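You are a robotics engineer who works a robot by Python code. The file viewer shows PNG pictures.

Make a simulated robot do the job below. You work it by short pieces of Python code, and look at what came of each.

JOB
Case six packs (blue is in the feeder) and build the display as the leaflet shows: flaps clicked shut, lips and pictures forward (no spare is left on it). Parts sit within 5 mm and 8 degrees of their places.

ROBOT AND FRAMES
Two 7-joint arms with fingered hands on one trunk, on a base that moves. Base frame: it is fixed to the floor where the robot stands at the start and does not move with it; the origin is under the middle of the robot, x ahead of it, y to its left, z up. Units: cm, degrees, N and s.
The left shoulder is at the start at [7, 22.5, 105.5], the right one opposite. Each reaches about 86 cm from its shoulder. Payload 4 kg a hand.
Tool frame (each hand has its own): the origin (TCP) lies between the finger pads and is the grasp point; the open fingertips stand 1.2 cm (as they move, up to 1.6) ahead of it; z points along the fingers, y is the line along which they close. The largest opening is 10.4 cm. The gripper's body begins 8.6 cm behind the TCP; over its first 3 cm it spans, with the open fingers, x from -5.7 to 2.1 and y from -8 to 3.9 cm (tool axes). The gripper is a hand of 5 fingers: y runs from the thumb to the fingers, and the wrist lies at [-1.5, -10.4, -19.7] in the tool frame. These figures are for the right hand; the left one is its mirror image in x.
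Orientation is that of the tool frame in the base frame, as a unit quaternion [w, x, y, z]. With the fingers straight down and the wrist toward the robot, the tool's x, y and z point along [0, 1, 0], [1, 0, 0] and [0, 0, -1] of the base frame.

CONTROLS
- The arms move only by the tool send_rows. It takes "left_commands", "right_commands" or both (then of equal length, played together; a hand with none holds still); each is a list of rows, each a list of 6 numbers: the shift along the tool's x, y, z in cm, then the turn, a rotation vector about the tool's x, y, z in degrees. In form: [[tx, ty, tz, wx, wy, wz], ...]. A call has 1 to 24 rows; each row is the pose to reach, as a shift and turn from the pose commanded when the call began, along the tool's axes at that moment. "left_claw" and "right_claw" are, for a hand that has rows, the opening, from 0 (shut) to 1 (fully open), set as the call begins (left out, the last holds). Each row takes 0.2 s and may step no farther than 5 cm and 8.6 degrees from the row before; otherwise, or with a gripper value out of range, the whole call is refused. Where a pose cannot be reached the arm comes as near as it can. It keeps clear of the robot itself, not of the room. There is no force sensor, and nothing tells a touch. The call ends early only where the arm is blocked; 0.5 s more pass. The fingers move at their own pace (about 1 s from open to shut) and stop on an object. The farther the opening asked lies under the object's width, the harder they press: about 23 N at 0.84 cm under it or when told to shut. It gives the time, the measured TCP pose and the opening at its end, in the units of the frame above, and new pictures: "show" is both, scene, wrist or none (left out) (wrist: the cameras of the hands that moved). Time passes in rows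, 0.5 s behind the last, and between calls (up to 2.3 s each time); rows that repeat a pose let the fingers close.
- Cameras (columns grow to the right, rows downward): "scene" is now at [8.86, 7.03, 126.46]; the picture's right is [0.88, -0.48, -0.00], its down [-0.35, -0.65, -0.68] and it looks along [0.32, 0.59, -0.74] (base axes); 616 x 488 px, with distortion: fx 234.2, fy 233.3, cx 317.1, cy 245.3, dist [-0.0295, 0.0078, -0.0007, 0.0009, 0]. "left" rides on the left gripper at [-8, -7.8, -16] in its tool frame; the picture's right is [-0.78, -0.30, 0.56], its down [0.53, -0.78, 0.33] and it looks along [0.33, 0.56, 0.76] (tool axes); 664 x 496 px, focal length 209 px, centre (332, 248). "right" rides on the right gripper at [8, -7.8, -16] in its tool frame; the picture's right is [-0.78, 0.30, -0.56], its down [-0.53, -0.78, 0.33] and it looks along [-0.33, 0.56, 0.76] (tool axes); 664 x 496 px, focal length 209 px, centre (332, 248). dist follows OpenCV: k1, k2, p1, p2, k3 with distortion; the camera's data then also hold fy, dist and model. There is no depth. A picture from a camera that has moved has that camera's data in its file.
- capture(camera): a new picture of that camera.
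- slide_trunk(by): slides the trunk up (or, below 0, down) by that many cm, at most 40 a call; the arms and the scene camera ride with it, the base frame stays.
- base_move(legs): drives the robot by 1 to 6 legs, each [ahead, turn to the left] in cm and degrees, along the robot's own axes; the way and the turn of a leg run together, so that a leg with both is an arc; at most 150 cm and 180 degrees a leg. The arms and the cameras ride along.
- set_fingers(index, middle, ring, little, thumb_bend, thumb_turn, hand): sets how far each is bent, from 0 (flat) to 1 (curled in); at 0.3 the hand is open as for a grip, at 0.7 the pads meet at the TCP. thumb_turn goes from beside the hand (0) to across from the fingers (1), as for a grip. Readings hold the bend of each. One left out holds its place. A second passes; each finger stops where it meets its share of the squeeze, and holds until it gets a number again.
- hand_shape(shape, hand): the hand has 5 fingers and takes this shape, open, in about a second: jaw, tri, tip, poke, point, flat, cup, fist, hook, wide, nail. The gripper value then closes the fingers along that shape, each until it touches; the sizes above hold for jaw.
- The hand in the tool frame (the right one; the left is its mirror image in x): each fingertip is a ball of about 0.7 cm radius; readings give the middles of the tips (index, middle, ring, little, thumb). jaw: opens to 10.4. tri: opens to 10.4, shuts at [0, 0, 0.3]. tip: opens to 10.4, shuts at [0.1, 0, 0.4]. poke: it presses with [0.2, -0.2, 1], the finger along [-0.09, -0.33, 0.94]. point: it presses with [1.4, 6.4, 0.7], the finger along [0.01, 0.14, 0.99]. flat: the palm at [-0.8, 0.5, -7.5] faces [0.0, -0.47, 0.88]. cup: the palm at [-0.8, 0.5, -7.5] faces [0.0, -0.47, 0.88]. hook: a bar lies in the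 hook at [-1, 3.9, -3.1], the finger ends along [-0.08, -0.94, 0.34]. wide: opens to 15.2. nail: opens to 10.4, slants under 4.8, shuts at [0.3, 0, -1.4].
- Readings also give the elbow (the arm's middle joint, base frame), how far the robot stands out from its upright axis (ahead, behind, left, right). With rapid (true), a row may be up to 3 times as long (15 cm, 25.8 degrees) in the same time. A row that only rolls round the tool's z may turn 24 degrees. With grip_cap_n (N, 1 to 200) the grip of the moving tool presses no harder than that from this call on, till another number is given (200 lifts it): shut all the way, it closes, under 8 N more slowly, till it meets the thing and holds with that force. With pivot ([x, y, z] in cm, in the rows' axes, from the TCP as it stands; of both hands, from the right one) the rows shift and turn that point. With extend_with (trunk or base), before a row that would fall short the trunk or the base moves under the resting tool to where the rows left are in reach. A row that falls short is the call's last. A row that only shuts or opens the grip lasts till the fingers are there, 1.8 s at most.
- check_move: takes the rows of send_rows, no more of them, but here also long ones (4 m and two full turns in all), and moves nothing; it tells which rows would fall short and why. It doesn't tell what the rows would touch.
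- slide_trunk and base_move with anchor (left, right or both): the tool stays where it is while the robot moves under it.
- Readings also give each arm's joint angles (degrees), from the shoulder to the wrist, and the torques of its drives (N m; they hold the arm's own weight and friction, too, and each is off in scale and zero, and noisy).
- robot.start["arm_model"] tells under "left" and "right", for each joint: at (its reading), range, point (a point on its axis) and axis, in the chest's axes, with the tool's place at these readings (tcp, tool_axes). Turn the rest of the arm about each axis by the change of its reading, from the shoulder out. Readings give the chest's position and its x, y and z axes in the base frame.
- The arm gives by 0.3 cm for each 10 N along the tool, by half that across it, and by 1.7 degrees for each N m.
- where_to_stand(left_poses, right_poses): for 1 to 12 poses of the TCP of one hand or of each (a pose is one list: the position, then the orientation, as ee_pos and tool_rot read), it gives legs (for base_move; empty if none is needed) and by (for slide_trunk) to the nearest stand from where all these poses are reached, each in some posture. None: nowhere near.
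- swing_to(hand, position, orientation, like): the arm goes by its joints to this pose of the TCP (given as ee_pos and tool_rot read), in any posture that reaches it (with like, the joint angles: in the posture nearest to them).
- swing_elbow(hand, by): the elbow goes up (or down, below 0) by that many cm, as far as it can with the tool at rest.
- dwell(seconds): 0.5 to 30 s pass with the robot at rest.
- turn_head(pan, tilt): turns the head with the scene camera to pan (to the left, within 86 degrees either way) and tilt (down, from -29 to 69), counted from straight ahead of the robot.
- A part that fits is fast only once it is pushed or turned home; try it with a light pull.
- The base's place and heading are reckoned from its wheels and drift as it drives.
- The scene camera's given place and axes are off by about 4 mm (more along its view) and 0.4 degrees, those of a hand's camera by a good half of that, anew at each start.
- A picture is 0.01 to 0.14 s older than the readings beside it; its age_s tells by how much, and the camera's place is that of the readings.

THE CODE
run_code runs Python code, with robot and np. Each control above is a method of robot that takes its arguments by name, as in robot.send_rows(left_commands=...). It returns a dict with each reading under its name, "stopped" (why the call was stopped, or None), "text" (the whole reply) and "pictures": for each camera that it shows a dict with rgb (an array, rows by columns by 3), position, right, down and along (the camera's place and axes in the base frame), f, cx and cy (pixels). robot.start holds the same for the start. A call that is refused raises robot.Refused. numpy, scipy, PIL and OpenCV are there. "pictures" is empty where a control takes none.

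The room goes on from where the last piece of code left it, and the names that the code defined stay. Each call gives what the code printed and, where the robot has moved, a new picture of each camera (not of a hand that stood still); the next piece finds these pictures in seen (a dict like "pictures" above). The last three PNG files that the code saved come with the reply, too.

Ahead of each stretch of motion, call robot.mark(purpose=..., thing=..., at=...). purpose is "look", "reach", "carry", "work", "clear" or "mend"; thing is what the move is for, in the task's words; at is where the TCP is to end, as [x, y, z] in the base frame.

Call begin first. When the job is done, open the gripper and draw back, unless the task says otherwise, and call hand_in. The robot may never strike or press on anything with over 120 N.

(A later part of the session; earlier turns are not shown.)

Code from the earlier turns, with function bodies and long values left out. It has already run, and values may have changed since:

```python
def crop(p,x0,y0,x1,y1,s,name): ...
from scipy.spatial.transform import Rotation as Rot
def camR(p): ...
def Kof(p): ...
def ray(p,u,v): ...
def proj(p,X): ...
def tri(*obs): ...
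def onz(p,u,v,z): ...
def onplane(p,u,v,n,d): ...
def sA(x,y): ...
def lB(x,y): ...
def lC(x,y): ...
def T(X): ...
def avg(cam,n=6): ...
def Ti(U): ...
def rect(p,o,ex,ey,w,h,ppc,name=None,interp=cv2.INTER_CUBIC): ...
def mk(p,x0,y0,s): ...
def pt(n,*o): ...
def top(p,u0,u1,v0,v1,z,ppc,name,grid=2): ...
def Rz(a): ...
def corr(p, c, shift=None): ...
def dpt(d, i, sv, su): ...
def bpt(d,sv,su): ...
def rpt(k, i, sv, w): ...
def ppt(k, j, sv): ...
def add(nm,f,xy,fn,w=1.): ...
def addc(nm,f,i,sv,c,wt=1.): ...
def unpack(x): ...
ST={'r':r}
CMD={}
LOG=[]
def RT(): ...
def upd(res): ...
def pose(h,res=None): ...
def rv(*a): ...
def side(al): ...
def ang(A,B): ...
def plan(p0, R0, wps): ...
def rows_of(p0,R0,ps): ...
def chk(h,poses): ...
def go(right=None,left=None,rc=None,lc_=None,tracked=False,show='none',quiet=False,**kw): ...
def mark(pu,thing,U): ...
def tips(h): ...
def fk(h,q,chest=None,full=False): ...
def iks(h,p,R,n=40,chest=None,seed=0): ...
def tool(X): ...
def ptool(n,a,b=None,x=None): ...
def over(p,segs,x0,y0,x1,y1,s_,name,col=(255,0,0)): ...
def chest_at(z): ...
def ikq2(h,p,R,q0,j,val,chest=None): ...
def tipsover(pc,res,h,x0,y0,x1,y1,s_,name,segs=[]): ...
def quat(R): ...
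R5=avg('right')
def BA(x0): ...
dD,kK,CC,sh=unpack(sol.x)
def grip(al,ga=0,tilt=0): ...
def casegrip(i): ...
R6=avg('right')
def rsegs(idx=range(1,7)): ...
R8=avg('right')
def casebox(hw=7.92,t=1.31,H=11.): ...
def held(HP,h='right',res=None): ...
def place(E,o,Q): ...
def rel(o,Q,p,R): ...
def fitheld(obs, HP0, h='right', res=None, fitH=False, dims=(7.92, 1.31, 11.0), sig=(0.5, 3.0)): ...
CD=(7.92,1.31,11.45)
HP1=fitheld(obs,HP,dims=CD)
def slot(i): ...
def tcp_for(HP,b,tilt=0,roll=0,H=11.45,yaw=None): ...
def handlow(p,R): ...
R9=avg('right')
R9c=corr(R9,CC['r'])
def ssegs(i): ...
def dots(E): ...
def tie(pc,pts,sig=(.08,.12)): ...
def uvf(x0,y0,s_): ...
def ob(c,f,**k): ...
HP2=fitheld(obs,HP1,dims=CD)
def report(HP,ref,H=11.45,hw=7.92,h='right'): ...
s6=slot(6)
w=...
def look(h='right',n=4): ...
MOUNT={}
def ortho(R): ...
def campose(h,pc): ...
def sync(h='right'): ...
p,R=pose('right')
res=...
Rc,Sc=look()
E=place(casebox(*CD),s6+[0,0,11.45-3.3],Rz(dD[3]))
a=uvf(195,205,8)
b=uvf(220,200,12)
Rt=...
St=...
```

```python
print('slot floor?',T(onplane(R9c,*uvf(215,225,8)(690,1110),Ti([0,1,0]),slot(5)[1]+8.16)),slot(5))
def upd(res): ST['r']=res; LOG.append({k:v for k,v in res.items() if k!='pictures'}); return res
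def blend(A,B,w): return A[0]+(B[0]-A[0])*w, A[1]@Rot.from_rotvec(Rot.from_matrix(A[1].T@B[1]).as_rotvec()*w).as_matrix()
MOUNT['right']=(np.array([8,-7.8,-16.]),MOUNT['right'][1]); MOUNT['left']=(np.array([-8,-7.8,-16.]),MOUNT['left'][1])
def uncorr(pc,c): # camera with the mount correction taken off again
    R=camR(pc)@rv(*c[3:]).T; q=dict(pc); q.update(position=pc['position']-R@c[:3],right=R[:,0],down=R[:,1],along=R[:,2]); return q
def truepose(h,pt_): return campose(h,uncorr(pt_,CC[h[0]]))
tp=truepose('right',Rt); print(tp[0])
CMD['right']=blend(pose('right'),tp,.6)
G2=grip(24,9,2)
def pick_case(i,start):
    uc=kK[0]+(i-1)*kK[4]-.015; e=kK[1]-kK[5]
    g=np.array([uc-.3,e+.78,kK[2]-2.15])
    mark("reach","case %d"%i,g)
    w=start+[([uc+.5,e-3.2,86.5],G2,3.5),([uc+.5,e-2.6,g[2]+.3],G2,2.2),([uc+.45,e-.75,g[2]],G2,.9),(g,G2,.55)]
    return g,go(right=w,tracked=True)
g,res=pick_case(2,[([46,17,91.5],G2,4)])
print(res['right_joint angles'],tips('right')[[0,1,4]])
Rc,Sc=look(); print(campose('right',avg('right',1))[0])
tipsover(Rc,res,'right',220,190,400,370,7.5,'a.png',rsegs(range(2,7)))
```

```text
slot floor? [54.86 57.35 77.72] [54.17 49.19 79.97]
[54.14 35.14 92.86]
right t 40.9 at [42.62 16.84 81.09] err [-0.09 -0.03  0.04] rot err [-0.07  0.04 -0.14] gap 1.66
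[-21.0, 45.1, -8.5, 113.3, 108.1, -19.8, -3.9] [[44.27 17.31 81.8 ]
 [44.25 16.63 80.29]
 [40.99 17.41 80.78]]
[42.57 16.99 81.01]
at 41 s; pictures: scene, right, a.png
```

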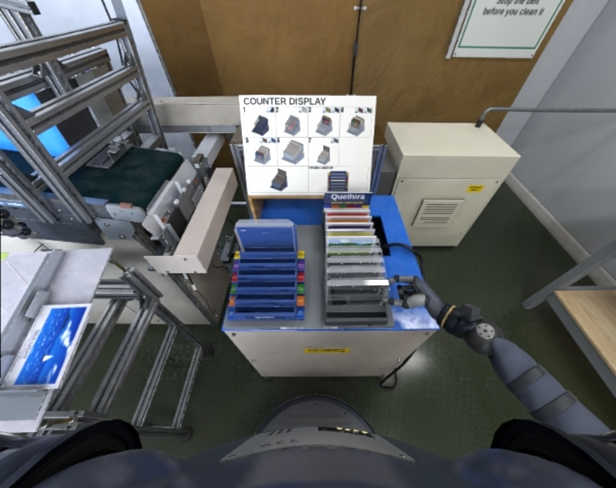

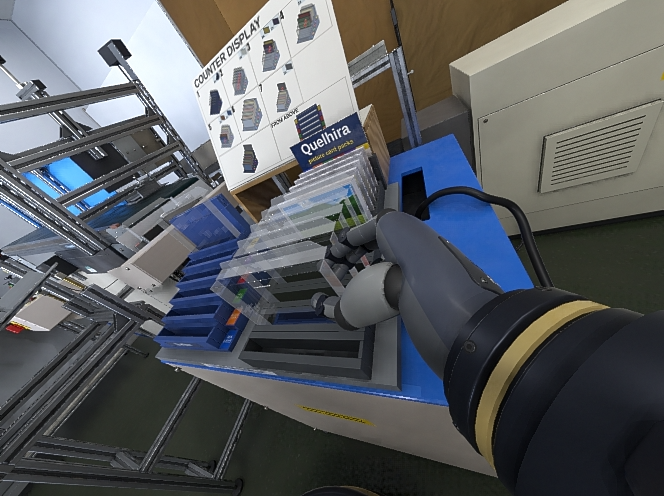

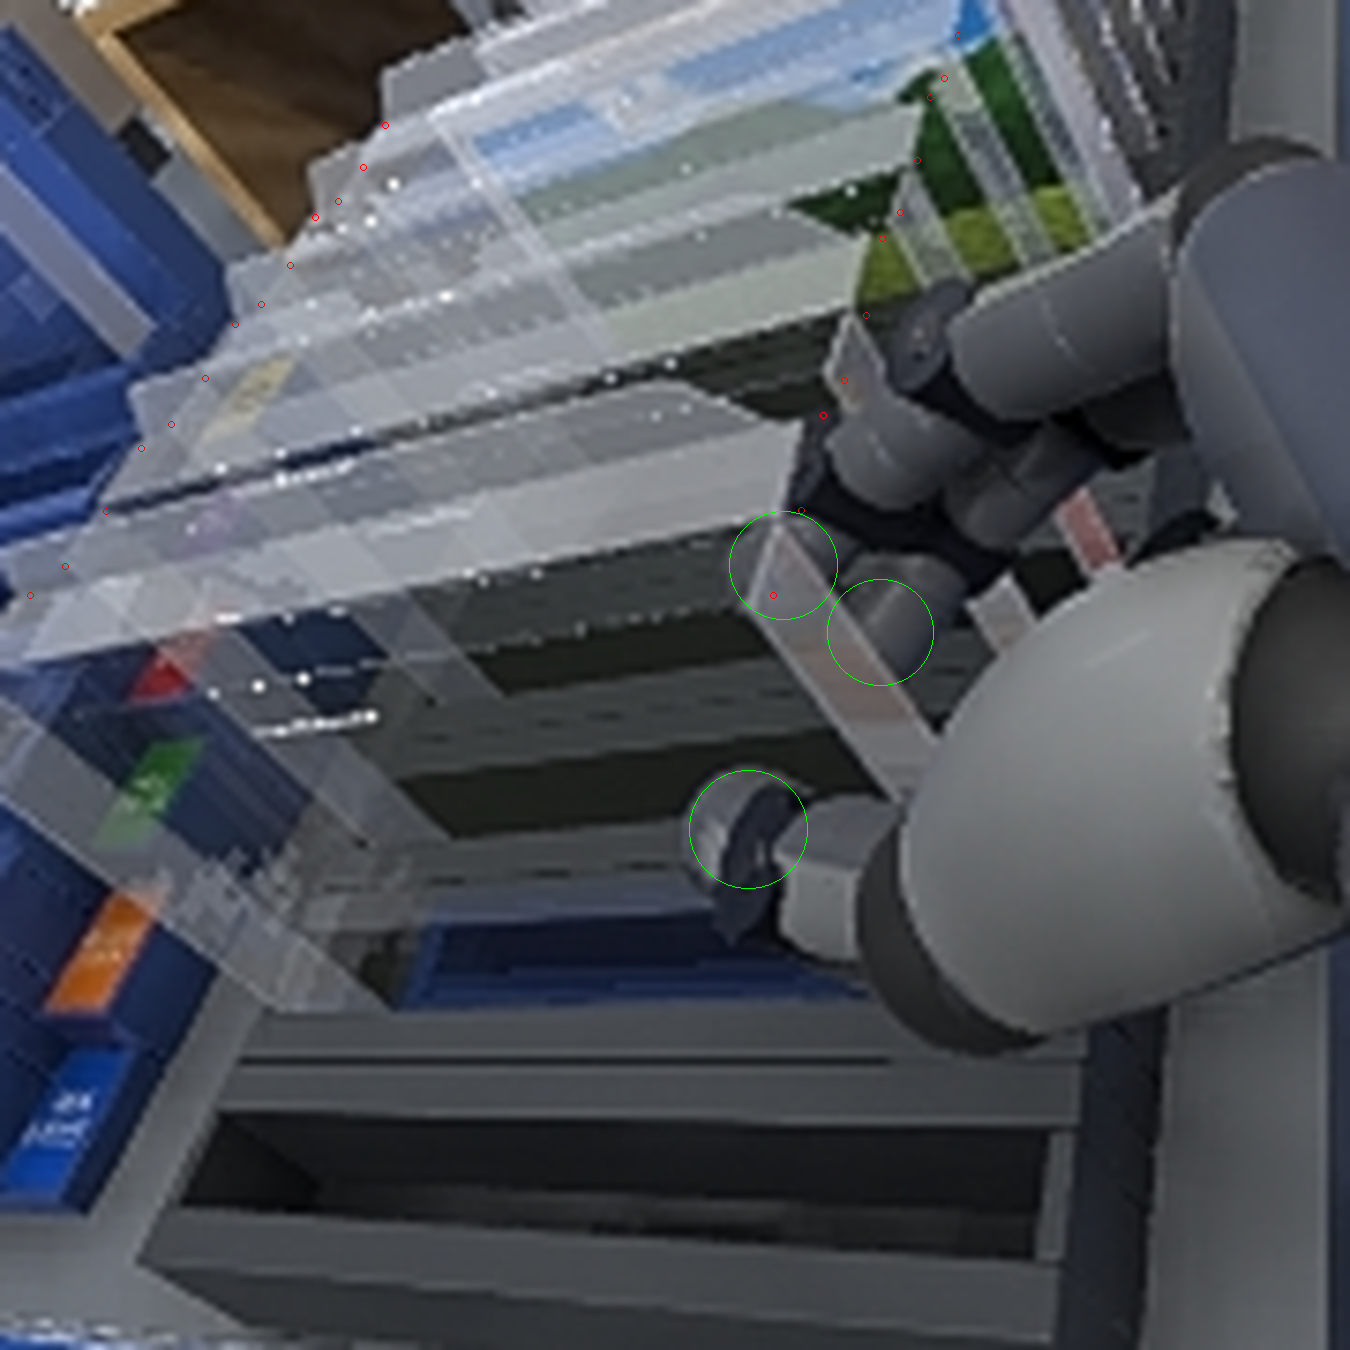

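```python
Q0=rv(0,-1,0)@rv(-3.7,0,0)@Rz(-2.4)
def carry_case(i,j,g,HP=None,adj=(0,.15,0)):
    g=g+np.array(adj)
    if HP is None:
        uc=kK[0]+(i-1)*kK[4]; HP=rel([uc+.02,kK[1]+.2,kK[2]-.25],Q0,g,G2)
    p1,R1=tcp_for(HP,slot(j)+[-.2,0,1.5],4.5)
    mark("carry","case %d to slot %d"%(i,j),p1-[0,0,3])
    zc=max(g[2]+14.6,p1[2]+1.5)
    w=[(g,G2,1)]*4+[(g+[0,0,3.4],G2,1.15),(g+[-.4,0,8],G2,2.4),(g+[-.6,1.5,13],G2,2.7),([min(g[0],p1[0]-2),g[1]+7,zc],G2,3),([p1[0]-2.2,p1[1]-6,zc],R1,3.8),([p1[0]-1.5,p1[1]-.5,p1[2]+2.2],R1,2.2),(p1,R1,.9)]
    res=go(right=w,rc=0,grip_cap_n=15,tracked=True); print(res['right_joint angles']); return HP
def showheld(HP,j,Rc,Sc):
    E=place(casebox(*CD),*held(HP)); D_=dots(E)+dots(sum([ssegs(k) for k in range(max(1,j-1),j+1)],[]))
    over(Rc,D_,210,225,390,385,8,'a.png')
    y0=int(proj(Sc,Ti(slot(j)))[0,1])-55
    over(Sc,D_,215,y0,325,y0+90,12,'b.png'); return uvf(210,225,8),uvf(215,y0,12)
HPa=carry_case(2,5,g)
Rc,Sc=look(); a,b=showheld(HPa,5,Rc,Sc)
```

```text
right t 46.0 at [52.96 42.   90.45] err [-0.21 -0.13 -0.09] rot err [ 0.28 -0.13  0.14] gap 0.9
[56.1, 35.1, -89.6, 108.1, 151.3, 30.7, -17.4]
at 46 s; pictures: scene, right, a.png, b.png
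```

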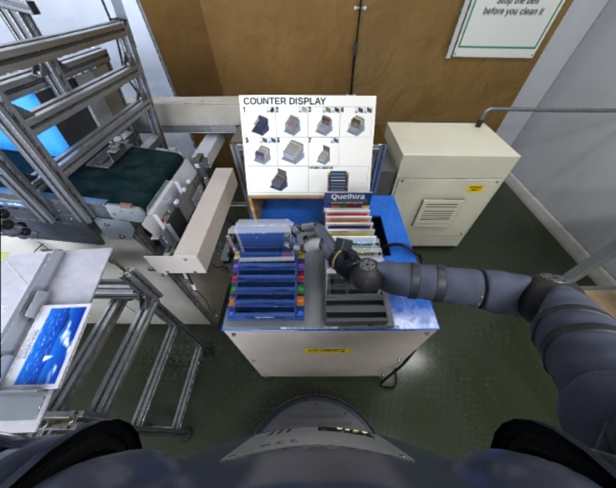

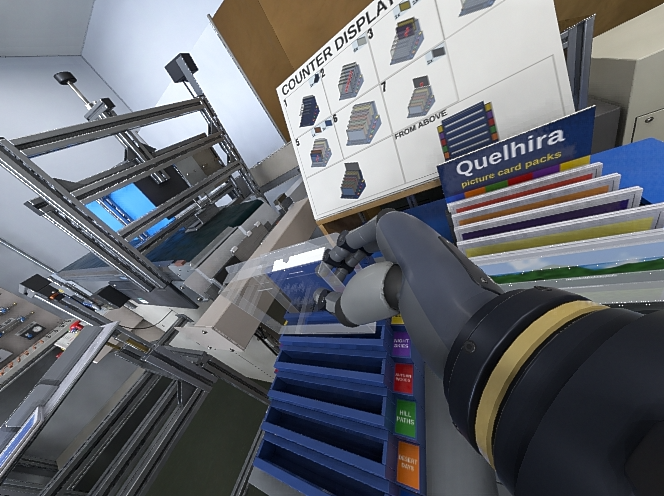

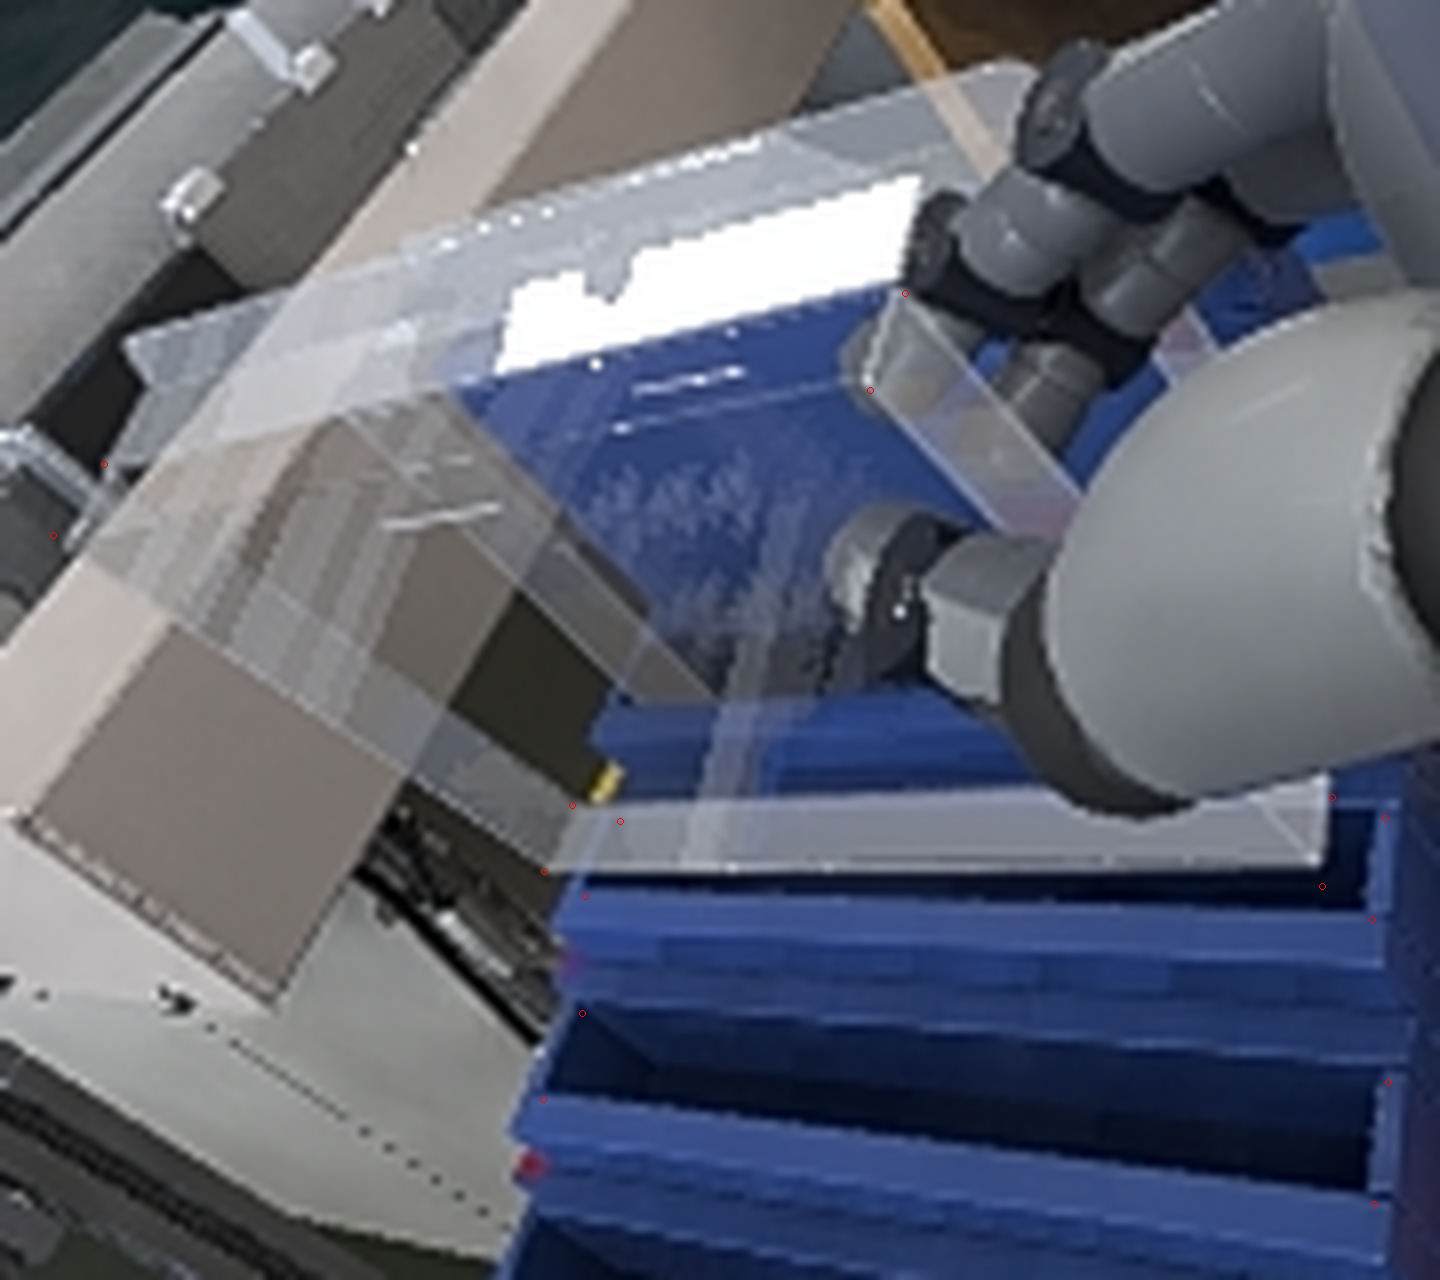

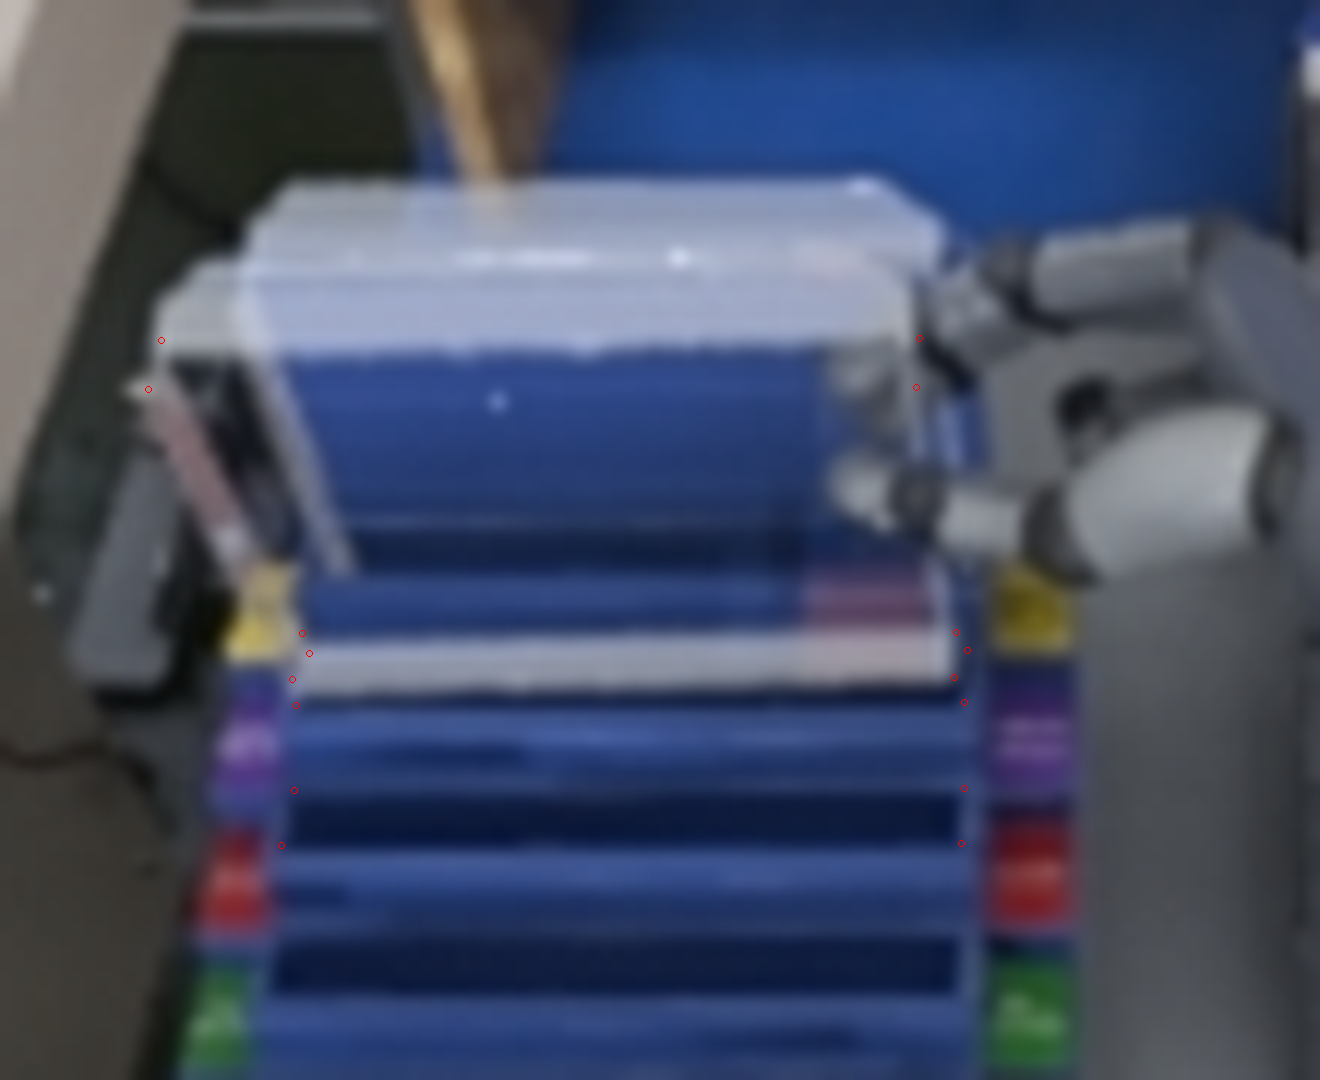

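```python
def setpose(h,tp):
    ST['r']=dict(ST['r']); ST['r'][h+'_ee_pos']=Ti(tp[0]); ST['r'][h+'_tool_rot']=quat(tp[1]); CMD[h]=tp
SK=dict(LF=(1,-1),LR=(1,1),RF=(-1,-1),RR=(-1,1))
def sp(f,j,**k): return [(dpt(dD,j,*SK[n]),f(*xy)) for n,xy in k.items()]
def measure(j,HP,rs,ss,ro,so,dims=None):
    dims=dims or CD
    Rt=tie(Rc,rs,(.1,.15));St=tie(Sc,ss); tp=truepose('right',Rt); print('true-cmd',tp[0]-CMD['right'][0],np.degrees(Rot.from_matrix(tp[1]@CMD['right'][1].T).as_rotvec()))
    setpose('right',tp); H=fitheld(ob(Rt,a,**ro)+ob(St,b,**so),HP,dims=dims); report(H,slot(j)); return H
def insert(j,HP,D=1.7):
    s_=slot(j)
    w=[(*tcp_for(HP,s_+[0,0,.6],4.5,1.5),.45),(*tcp_for(HP,s_+[0,0,-.3],4.5,1.5),.3),(*tcp_for(HP,s_+[.06,0,-D],4.5,0),.47)]
    return go(right=w,tracked=True)
HPb=measure(5,HPa,sp(a,5,LF=(578,893),RF=(1367,912),RR=(1378,808))+sp(a,4,LR=(577,1004),LF=(540,1095),RR=(1382,1075),RF=(1367,1198)),sp(b,4,LF=(283,848),RF=(958,847),LR=(294,793),RR=(960,793)),
 dict(TRF=(866,388),TRH=(900,283),TLF=(66,545),TLH=(110,472),BLF=(545,872),BLR=(572,808),BRF=(1324,866),BRR=(1330,772)),dict(BLF=(290,697),BRF=(950,682),BLR=(300,645),BRR=(950,630),TLH=(155,358),TRH=(915,345)))
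print(handlow(*tcp_for(HPb,slot(5)+[0,0,-1.7],4.5)))
res=insert(5,HPb); print(res['right_joint angles'],res['right_joint torques'],LOG[-2]['right_joint torques'])
Rc,Sc=look(); a,b=showheld(HPb,5,Rc,Sc)
```

```text
tie [ 0.06  0.07 -0.   -0.07  0.08 -0.01] res [ 0.31 -0.31 -0.2   0.08  0.11  0.43  0.05  0.5  -0.17 -0.21  0.02 -0.07  0.1  -0.19]
tie [ 0.01 -0.02 -0.    0.04  0.02 -0.  ] res [-0.25  0.04  0.16 -0.1  -0.07  0.05  0.26 -0.17]
true-cmd [-0.08 -0.09 -0.18] [ 0.16 -0.03  0.01]
fit [-0.04  0.15 -0.19 -0.34 -0.43  1.05  0.  ] sd [0.06 0.06 0.06 0.19 0.29 0.21 0.5 ] res px [ 0.29 -0.83  0.11  0.47 -0.68  0.03 -0.11  0.36  0.63  0.09  0.58 -0.13 -0.59  0.06 -0.27  0.83  0.19 -0.63  0.04 -0.54  0.07 -0.13  0.17 -0.02  0.09 -0.27
 -0.38 -0.47]
roll/tilt/yaw [-0.23 -4.96  0.93] bottom L [-0.34  0.01  1.12] R [-0.09  0.01  1.19]
[[53.7, 32.2, 84.9], [49.8, 29.8, 85.3], [51.8, 34.3, 85.5], [54.9, 35.6, 84.6], [47.0, 30.9, 85.5], [43.9, 27.9, 86.5], [39.9, 24.5, 86.3]]
right t 48.1 at [53.21 41.85 88.62] err [-0.1  -0.15  1.14] rot err [ 0.44 -0.69  0.32] gap 0.83
[52.3, 34.2, -87.7, 105.2, 146.4, 29.4, -15.1] [4.35, 4.03, -0.86, -1.37, 0.7, 0.17, -0.6] [12.59, 1.11, 7.58, 3.78, -0.65, 0.27, 0.07]
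at 48 s; pictures: scene, right, a.png, b.png
```

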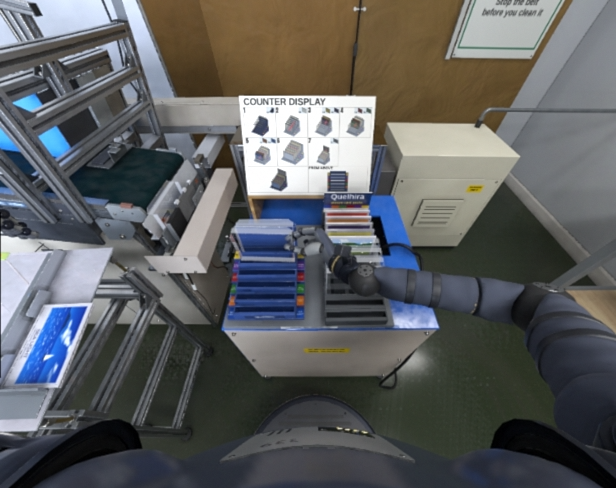

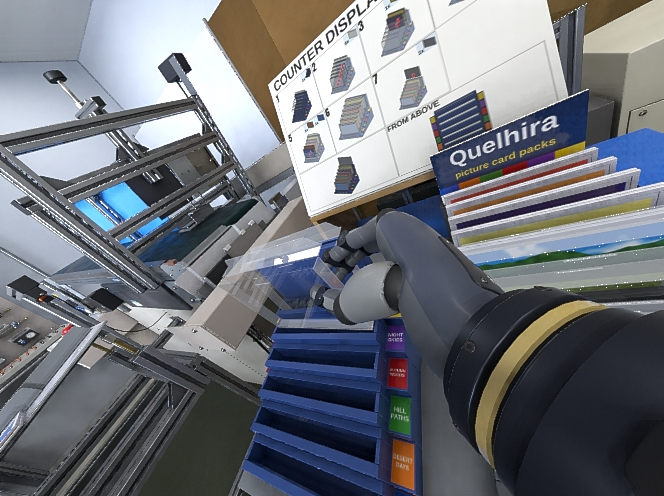

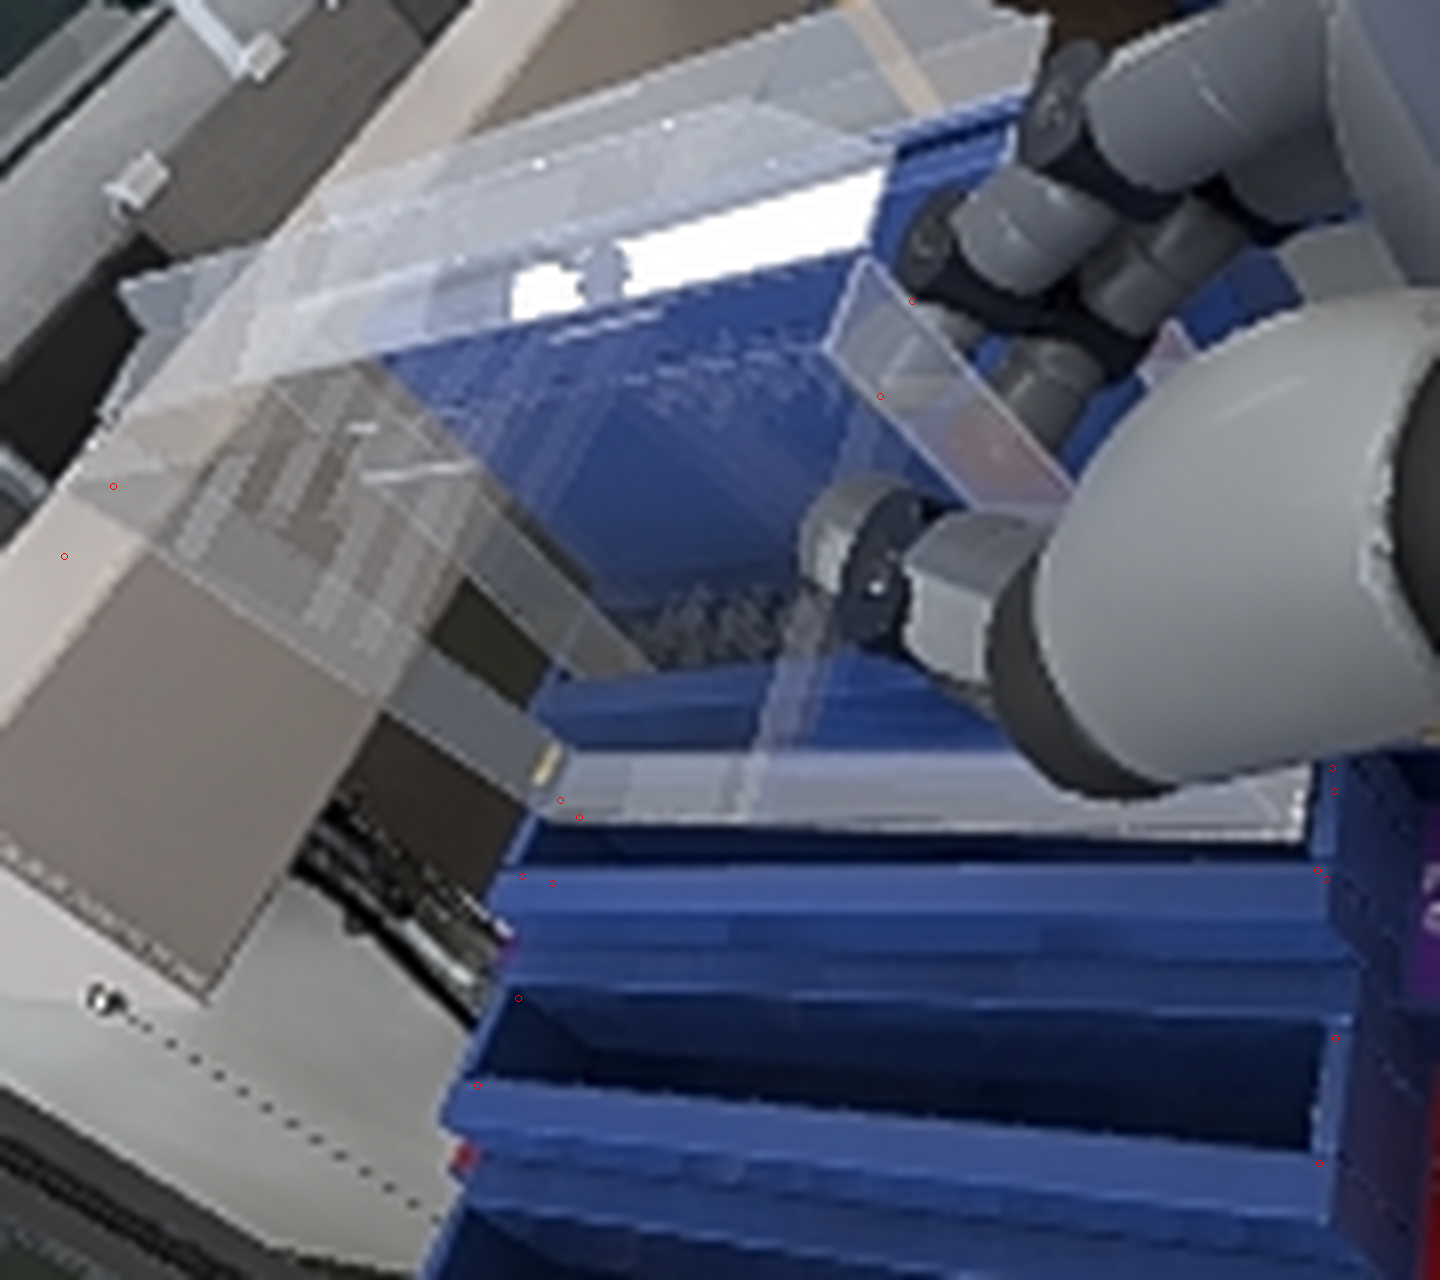

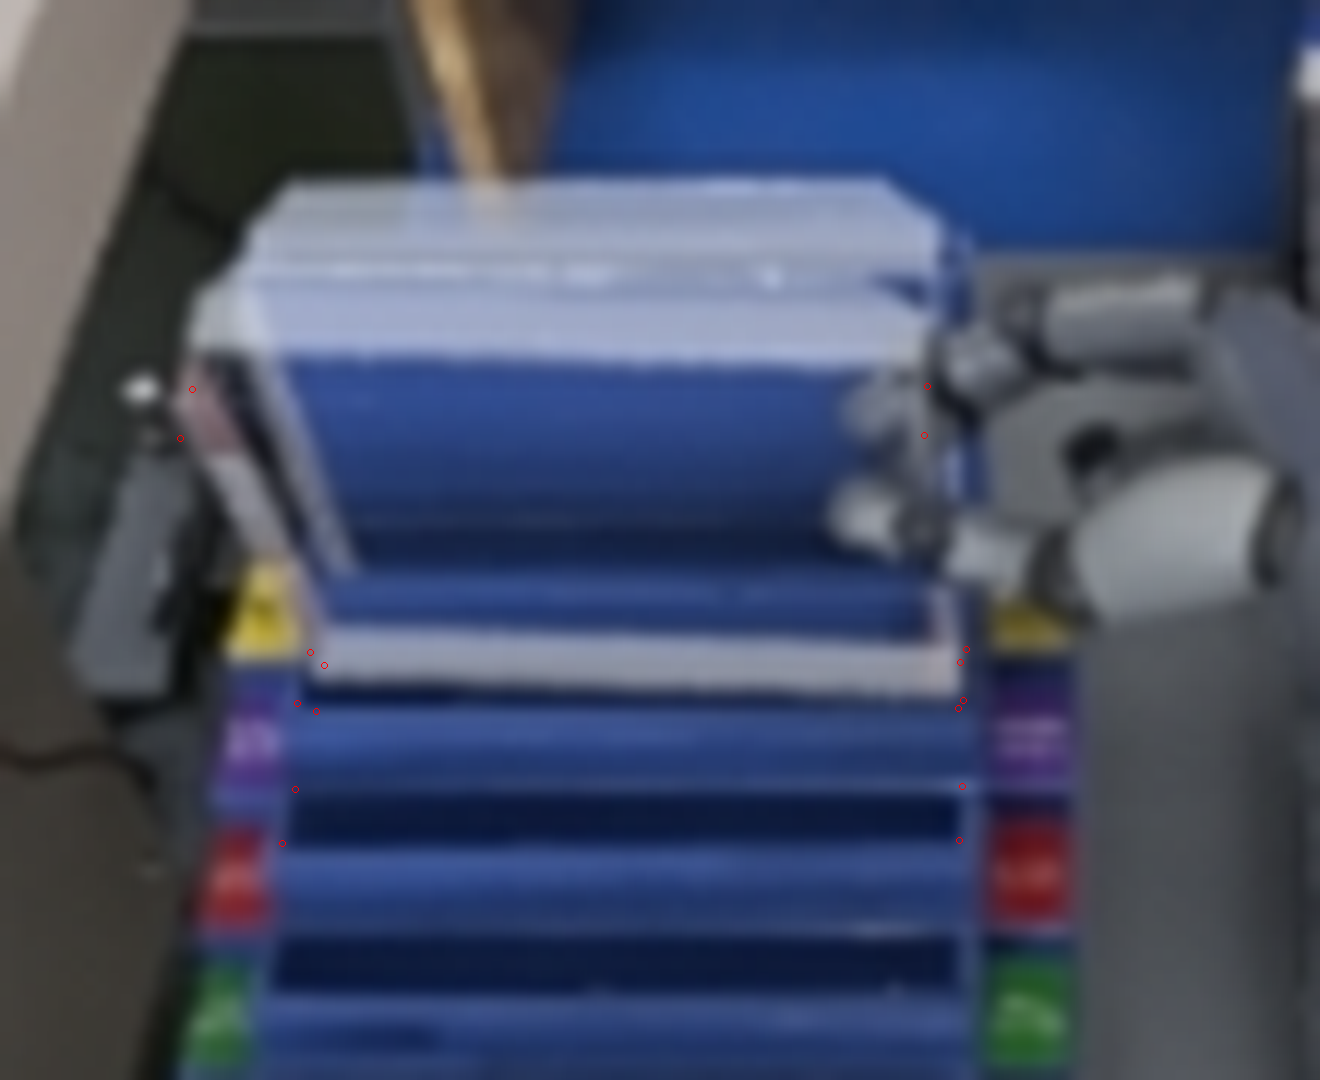

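```python
cmd_keep=CMD['right']
HPc=measure(5,HPb,sp(a,5,LF=(515,868),RF=(1300,858))+sp(a,4,LR=(510,988),LF=(470,1078),RR=(1325,1022),RF=(1308,1150)),sp(b,4,LF=(283,848),RF=(958,847),LR=(294,793),RR=(960,793)),
 dict(TRF=(827,352),TRH=(866,255),TLF=(55,485),TLH=(100,415),BLF=(532,823),BLR=(560,755),BRF=(1302,840)),dict(BLF=(315,680),BRF=(960,695),BLR=(322,628),BRR=(960,642),TLH=(188,350),TRH=(925,372)))
tp=CMD['right']; CMD['right']=cmd_keep
print(ST['r']['right_fingertips'],LOG[-2]['right_fingertips'])
Rt=tie(Rc,sp(a,5,LF=(515,868),RF=(1300,858))+sp(a,4,LR=(510,988),LF=(470,1078),RR=(1325,1022),RF=(1308,1150)),(.1,.15))
for n,xy in dict(BLF=(532,823),BLR=(560,755),BRF=(1302,840)).items(): print(n,T(onz(Rt,*a(*xy),slot(5)[2]))-slot(5))
crop(Rc,265,305,395,355,11,'a.png')
```

```text
tie [ 0.1   0.1  -0.06 -0.09  0.12  0.02] res [-0.06 -0.01  0.65  0.08  0.13  0.08 -0.09 -0.25 -0.21  0.39 -0.12 -0.07]
tie [ 0.01 -0.03  0.    0.07  0.01  0.  ] res [-0.16  0.01  0.06 -0.16  0.02  0.05  0.16 -0.2 ]
true-cmd [-0.1  -0.21  1.18] [ 0.23 -0.69  0.08]
fit [ 0.33  0.06  0.62  0.18 -0.44 -2.44  0.  ] sd [0.06 0.06 0.06 0.2  0.29 0.21 0.5 ] res px [ 0.18 -0.33  0.11 -0.21 -0.76  0.19 -0.13  0.31  0.9  -0.44  0.93  0.02 -1.05  0.31 -0.18 -0.46 -0.47  0.16  0.17  0.12 -0.1   0.79  0.24 -0.02 -0.07  0.15]
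roll/tilt/yaw [ 0.53 -5.63 -2.47] bottom L [ 0.75 -0.08  0.27] R [ 0.08 -0.06  0.09]
[[0.74, 1.2, 0.42], [-0.88, 1.21, 0.4], [-2.47, -0.36, -6.51], [-3.72, -0.63, -7.04], [0.41, -1.1, 0.29]] [[0.76, 1.12, 0.41], [-0.91, 1.1, 0.33], [-2.54, -0.57, -6.46], [-3.72, -0.63, -7.04], [0.05, -1.22, 0.37]]
tie [ 0.1   0.1  -0.06 -0.09  0.12  0.02] res [-0.06 -0.01  0.65  0.08  0.13  0.08 -0.09 -0.25 -0.21  0.39 -0.12 -0.07]
BLF [0.16 8.3  0.  ]
BLR [1.65 8.49 0.  ]
BRF [-0.53 -8.06  0.  ]
at 48 s; pictures: a.png
```

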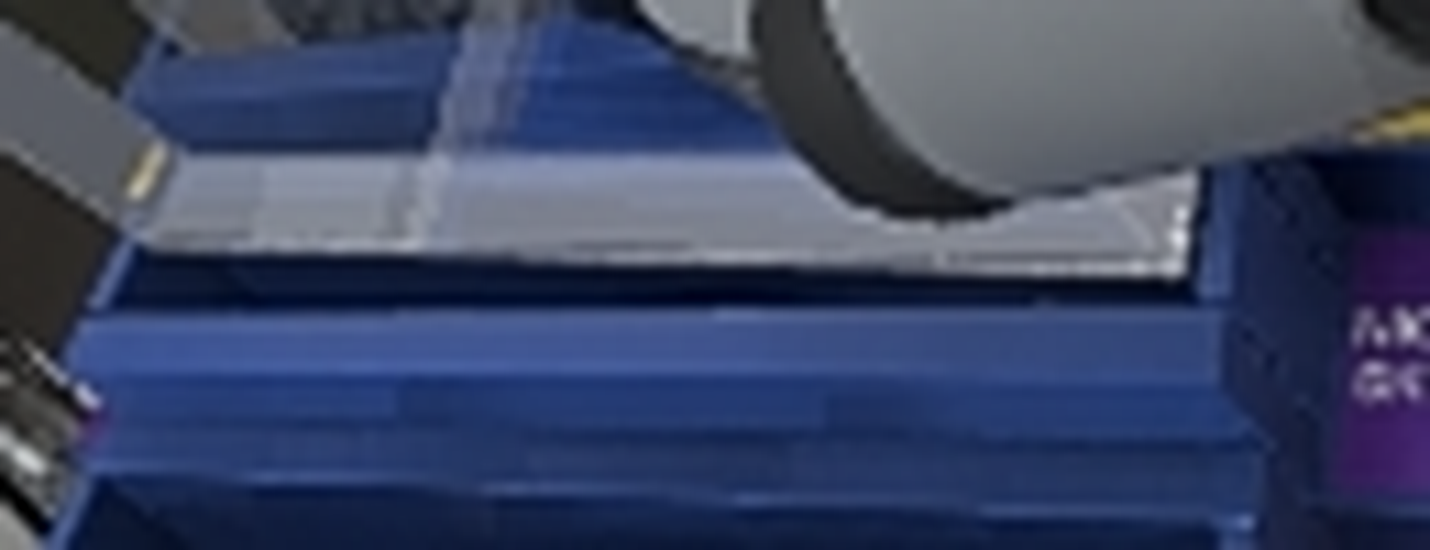

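```python
p,R=CMD['right']; mark("mend","case 2 caught on the rim",p+[0,0,1.9])
res=go(right=[(p+[-.15,0,1.95],R,.7)],tracked=True); print(res['right_fingertips'],res['right_joint torques'])
Rc,Sc=look(); a,b=showheld(HPb,5,Rc,Sc)
```

```text
right t 49.1 at [53.23 42.05 89.64] err [0.08 0.05 0.21] rot err [-0.34  0.08  0.21] gap 0.81
[[0.74, 1.2, 0.42], [-0.88, 1.21, 0.4], [-2.47, -0.36, -6.51], [-3.72, -0.63, -7.04], [0.41, -1.1, 0.29]] [13.28, 1.56, 7.05, 3.85, -0.57, 0.29, 0.03]
at 49 s; pictures: scene, right, a.png, b.png
```

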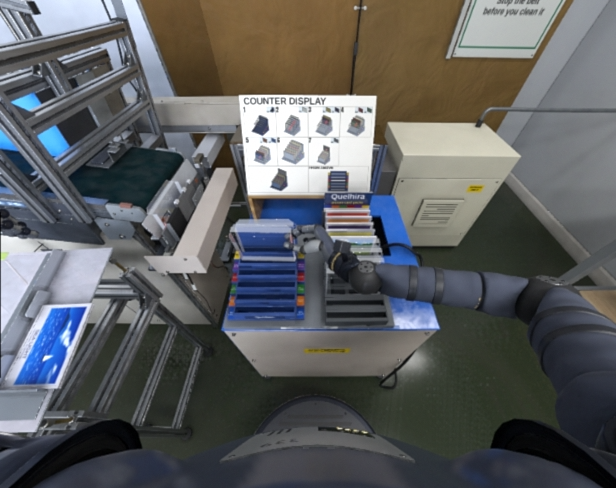

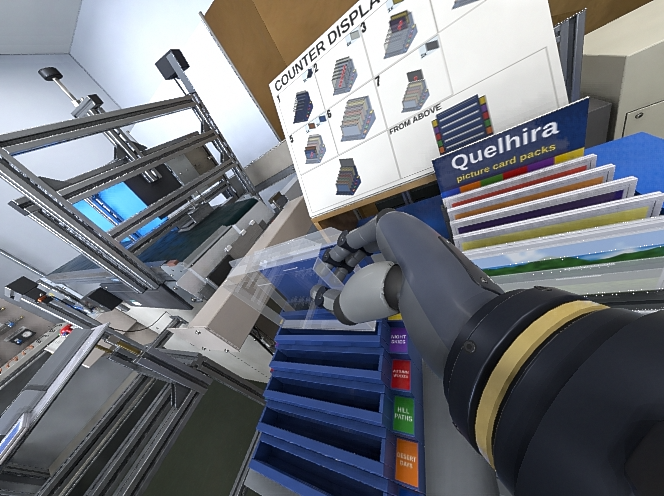

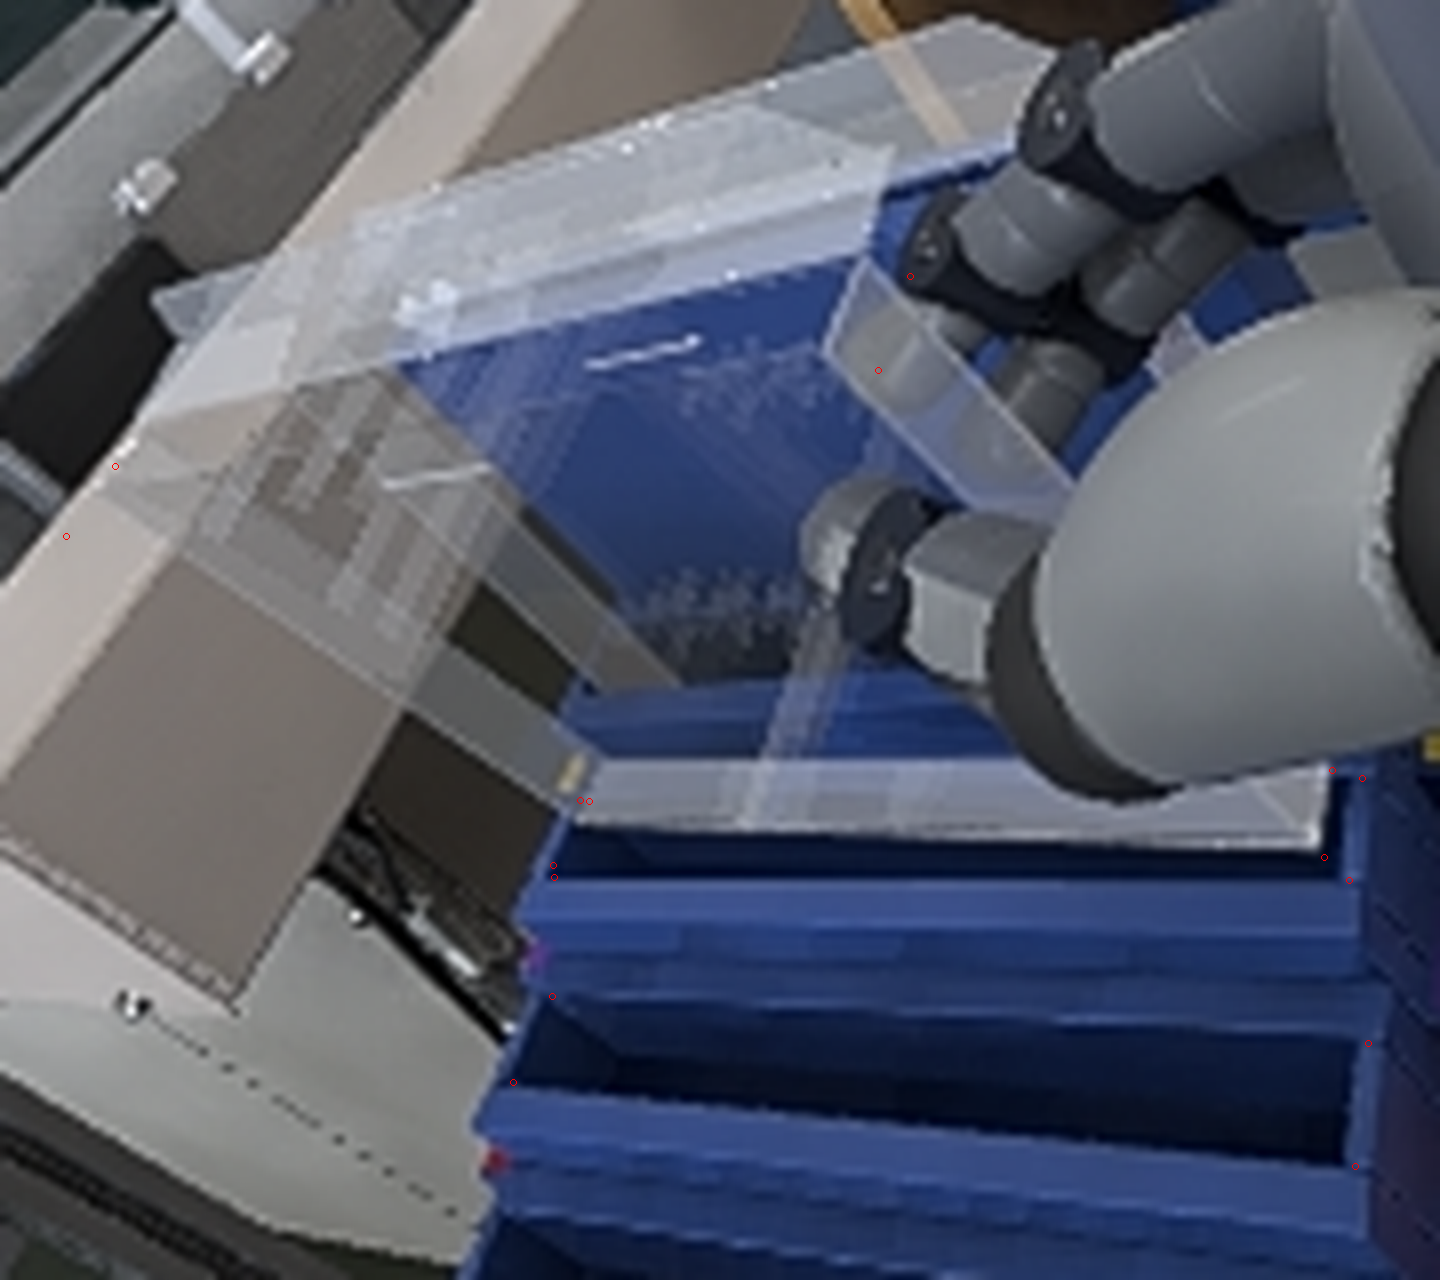

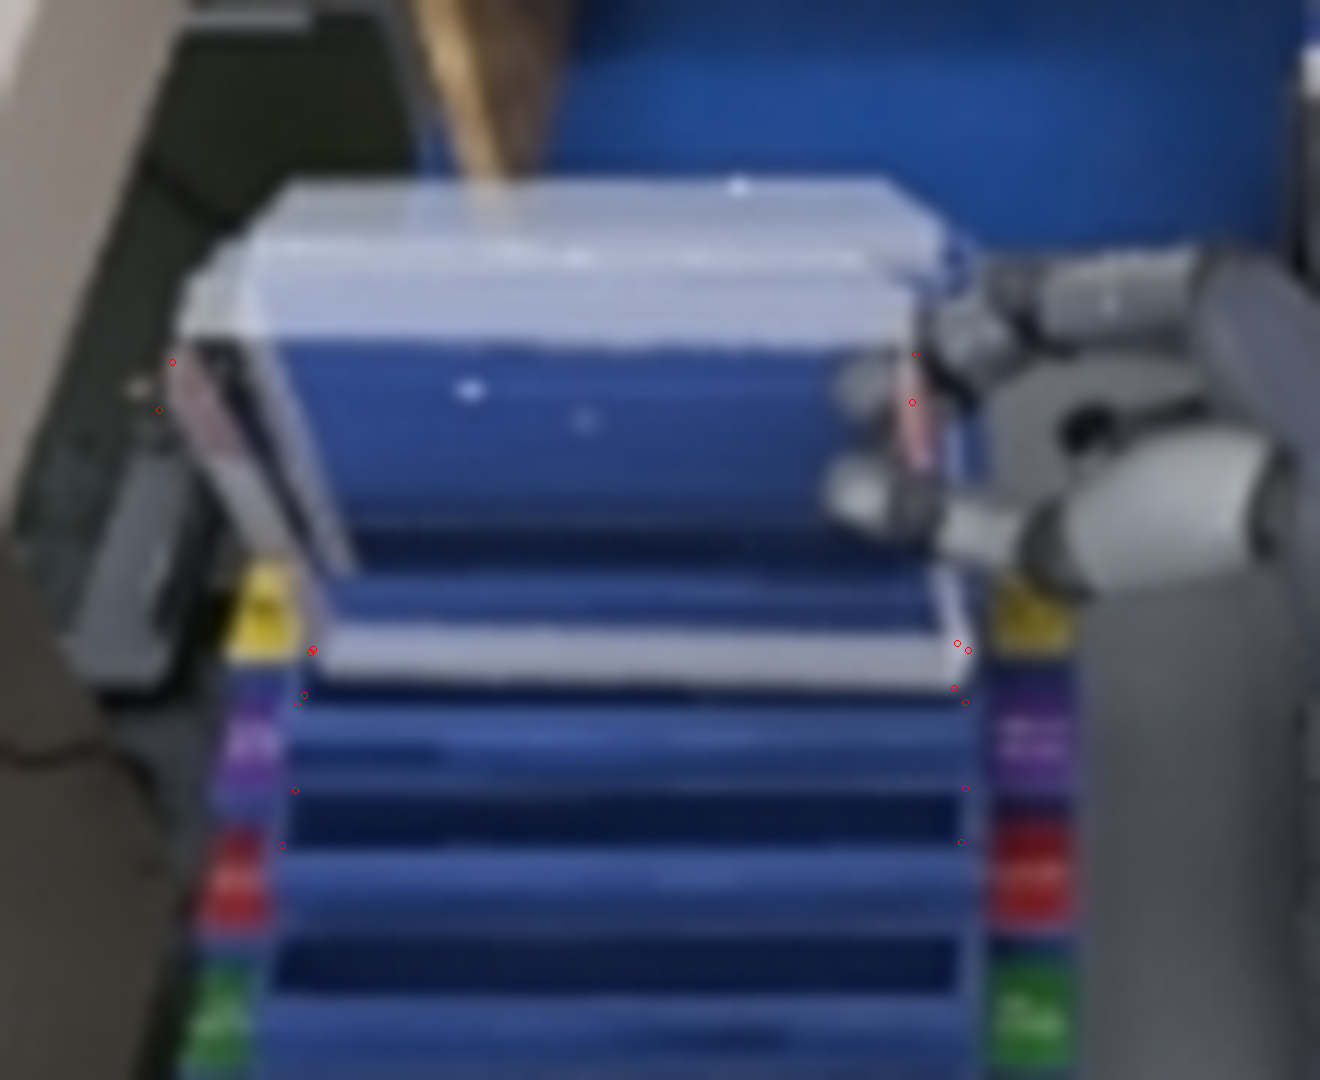

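```python
HPd=measure(5,HPc,sp(a,5,LF=(545,877),RF=(1340,879),RR=(1350,772))+sp(a,4,LR=(548,995),LF=(505,1083),RR=(1360,1040),RF=(1345,1165)),sp(b,4,LF=(283,848),RF=(958,847),LR=(294,793),RR=(960,793)),
 dict(TRF=(825,352),TRH=(865,257),TLF=(92,492),TLH=(135,422),BLF=(570,825),BLR=(600,758),BRF=(1320,850),BRR=(1330,762)),dict(BLF=(325,675),BRF=(965,686),BLR=(335,625),BRR=(968,636),TLH=(178,337),TRH=(915,347)))
def insert(j,HP,D=1.5):
    s_=slot(j)
    w=[(*tcp_for(HP,s_+[0,0,.6],8,1),.5),(*tcp_for(HP,s_+[0,0,-.1],8,1),.35),(*tcp_for(HP,s_+[-.2,0,-.2],8,1),.35),(*tcp_for(HP,s_+[-.42,0,-.35],8,.7),.35),(*tcp_for(HP,s_+[-.3,0,-.8],7.5,.3),.35),(*tcp_for(HP,s_+[-.05,0,-D],5,0),.45)]
    return go(right=w,tracked=True)
mark("carry","case 2 to slot 5",tcp_for(HPd,slot(5)-[0,0,1.5],5)[0])
res=insert(5,HPd); print(res['right_joint angles'],res['right_joint torques'])
Rc,Sc=look(); a,b=showheld(HPd,5,Rc,Sc)
```

```text
tie [ 0.09  0.02 -0.02 -0.    0.1   0.03] res [ 0.23 -0.12  0.06 -0.13  0.4   0.56 -0.42 -0.    0.07 -0.15 -0.14  0.09  0.06 -0.21]
tie [ 0.01 -0.02 -0.    0.05  0.03 -0.  ] res [-0.24  0.02  0.16 -0.1  -0.05  0.04  0.27 -0.17]
true-cmd [-0.04  0.02  0.13] [-0.49  0.11  0.1 ]
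fit [ 0.1  -0.02 -0.25 -1.96  0.36 -1.06  0.  ] sd [0.05 0.05 0.05 0.16 0.23 0.17 0.5 ] res px [ 0.05 -0.04  0.16 -0.2  -0.79 -0.02 -0.01  0.24  0.54 -0.19  0.33  0.2  -0.35  0.13  0.13 -0.03 -0.26 -0.43 -0.13  0.03 -0.07  0.01  0.08  0.39  0.13 -0.14
 -0.35  0.1 ]
roll/tilt/yaw [-2.13 -4.44 -3.56] bottom L [ 0.73 -0.38  0.46] R [-0.28 -0.34  1.  ]
right t 51.5 at [53.33 42.08 87.22] err [0.15 0.06 0.14] rot err [ 0.52 -0.06 -0.24] gap 0.81
[48.3, 33.8, -84.2, 101.3, 139.3, 22.1, -10.3] [13.08, 1.15, 6.88, 4.12, -0.37, 0.42, 0.02]
at 52 s; pictures: scene, right, a.png, b.png
```

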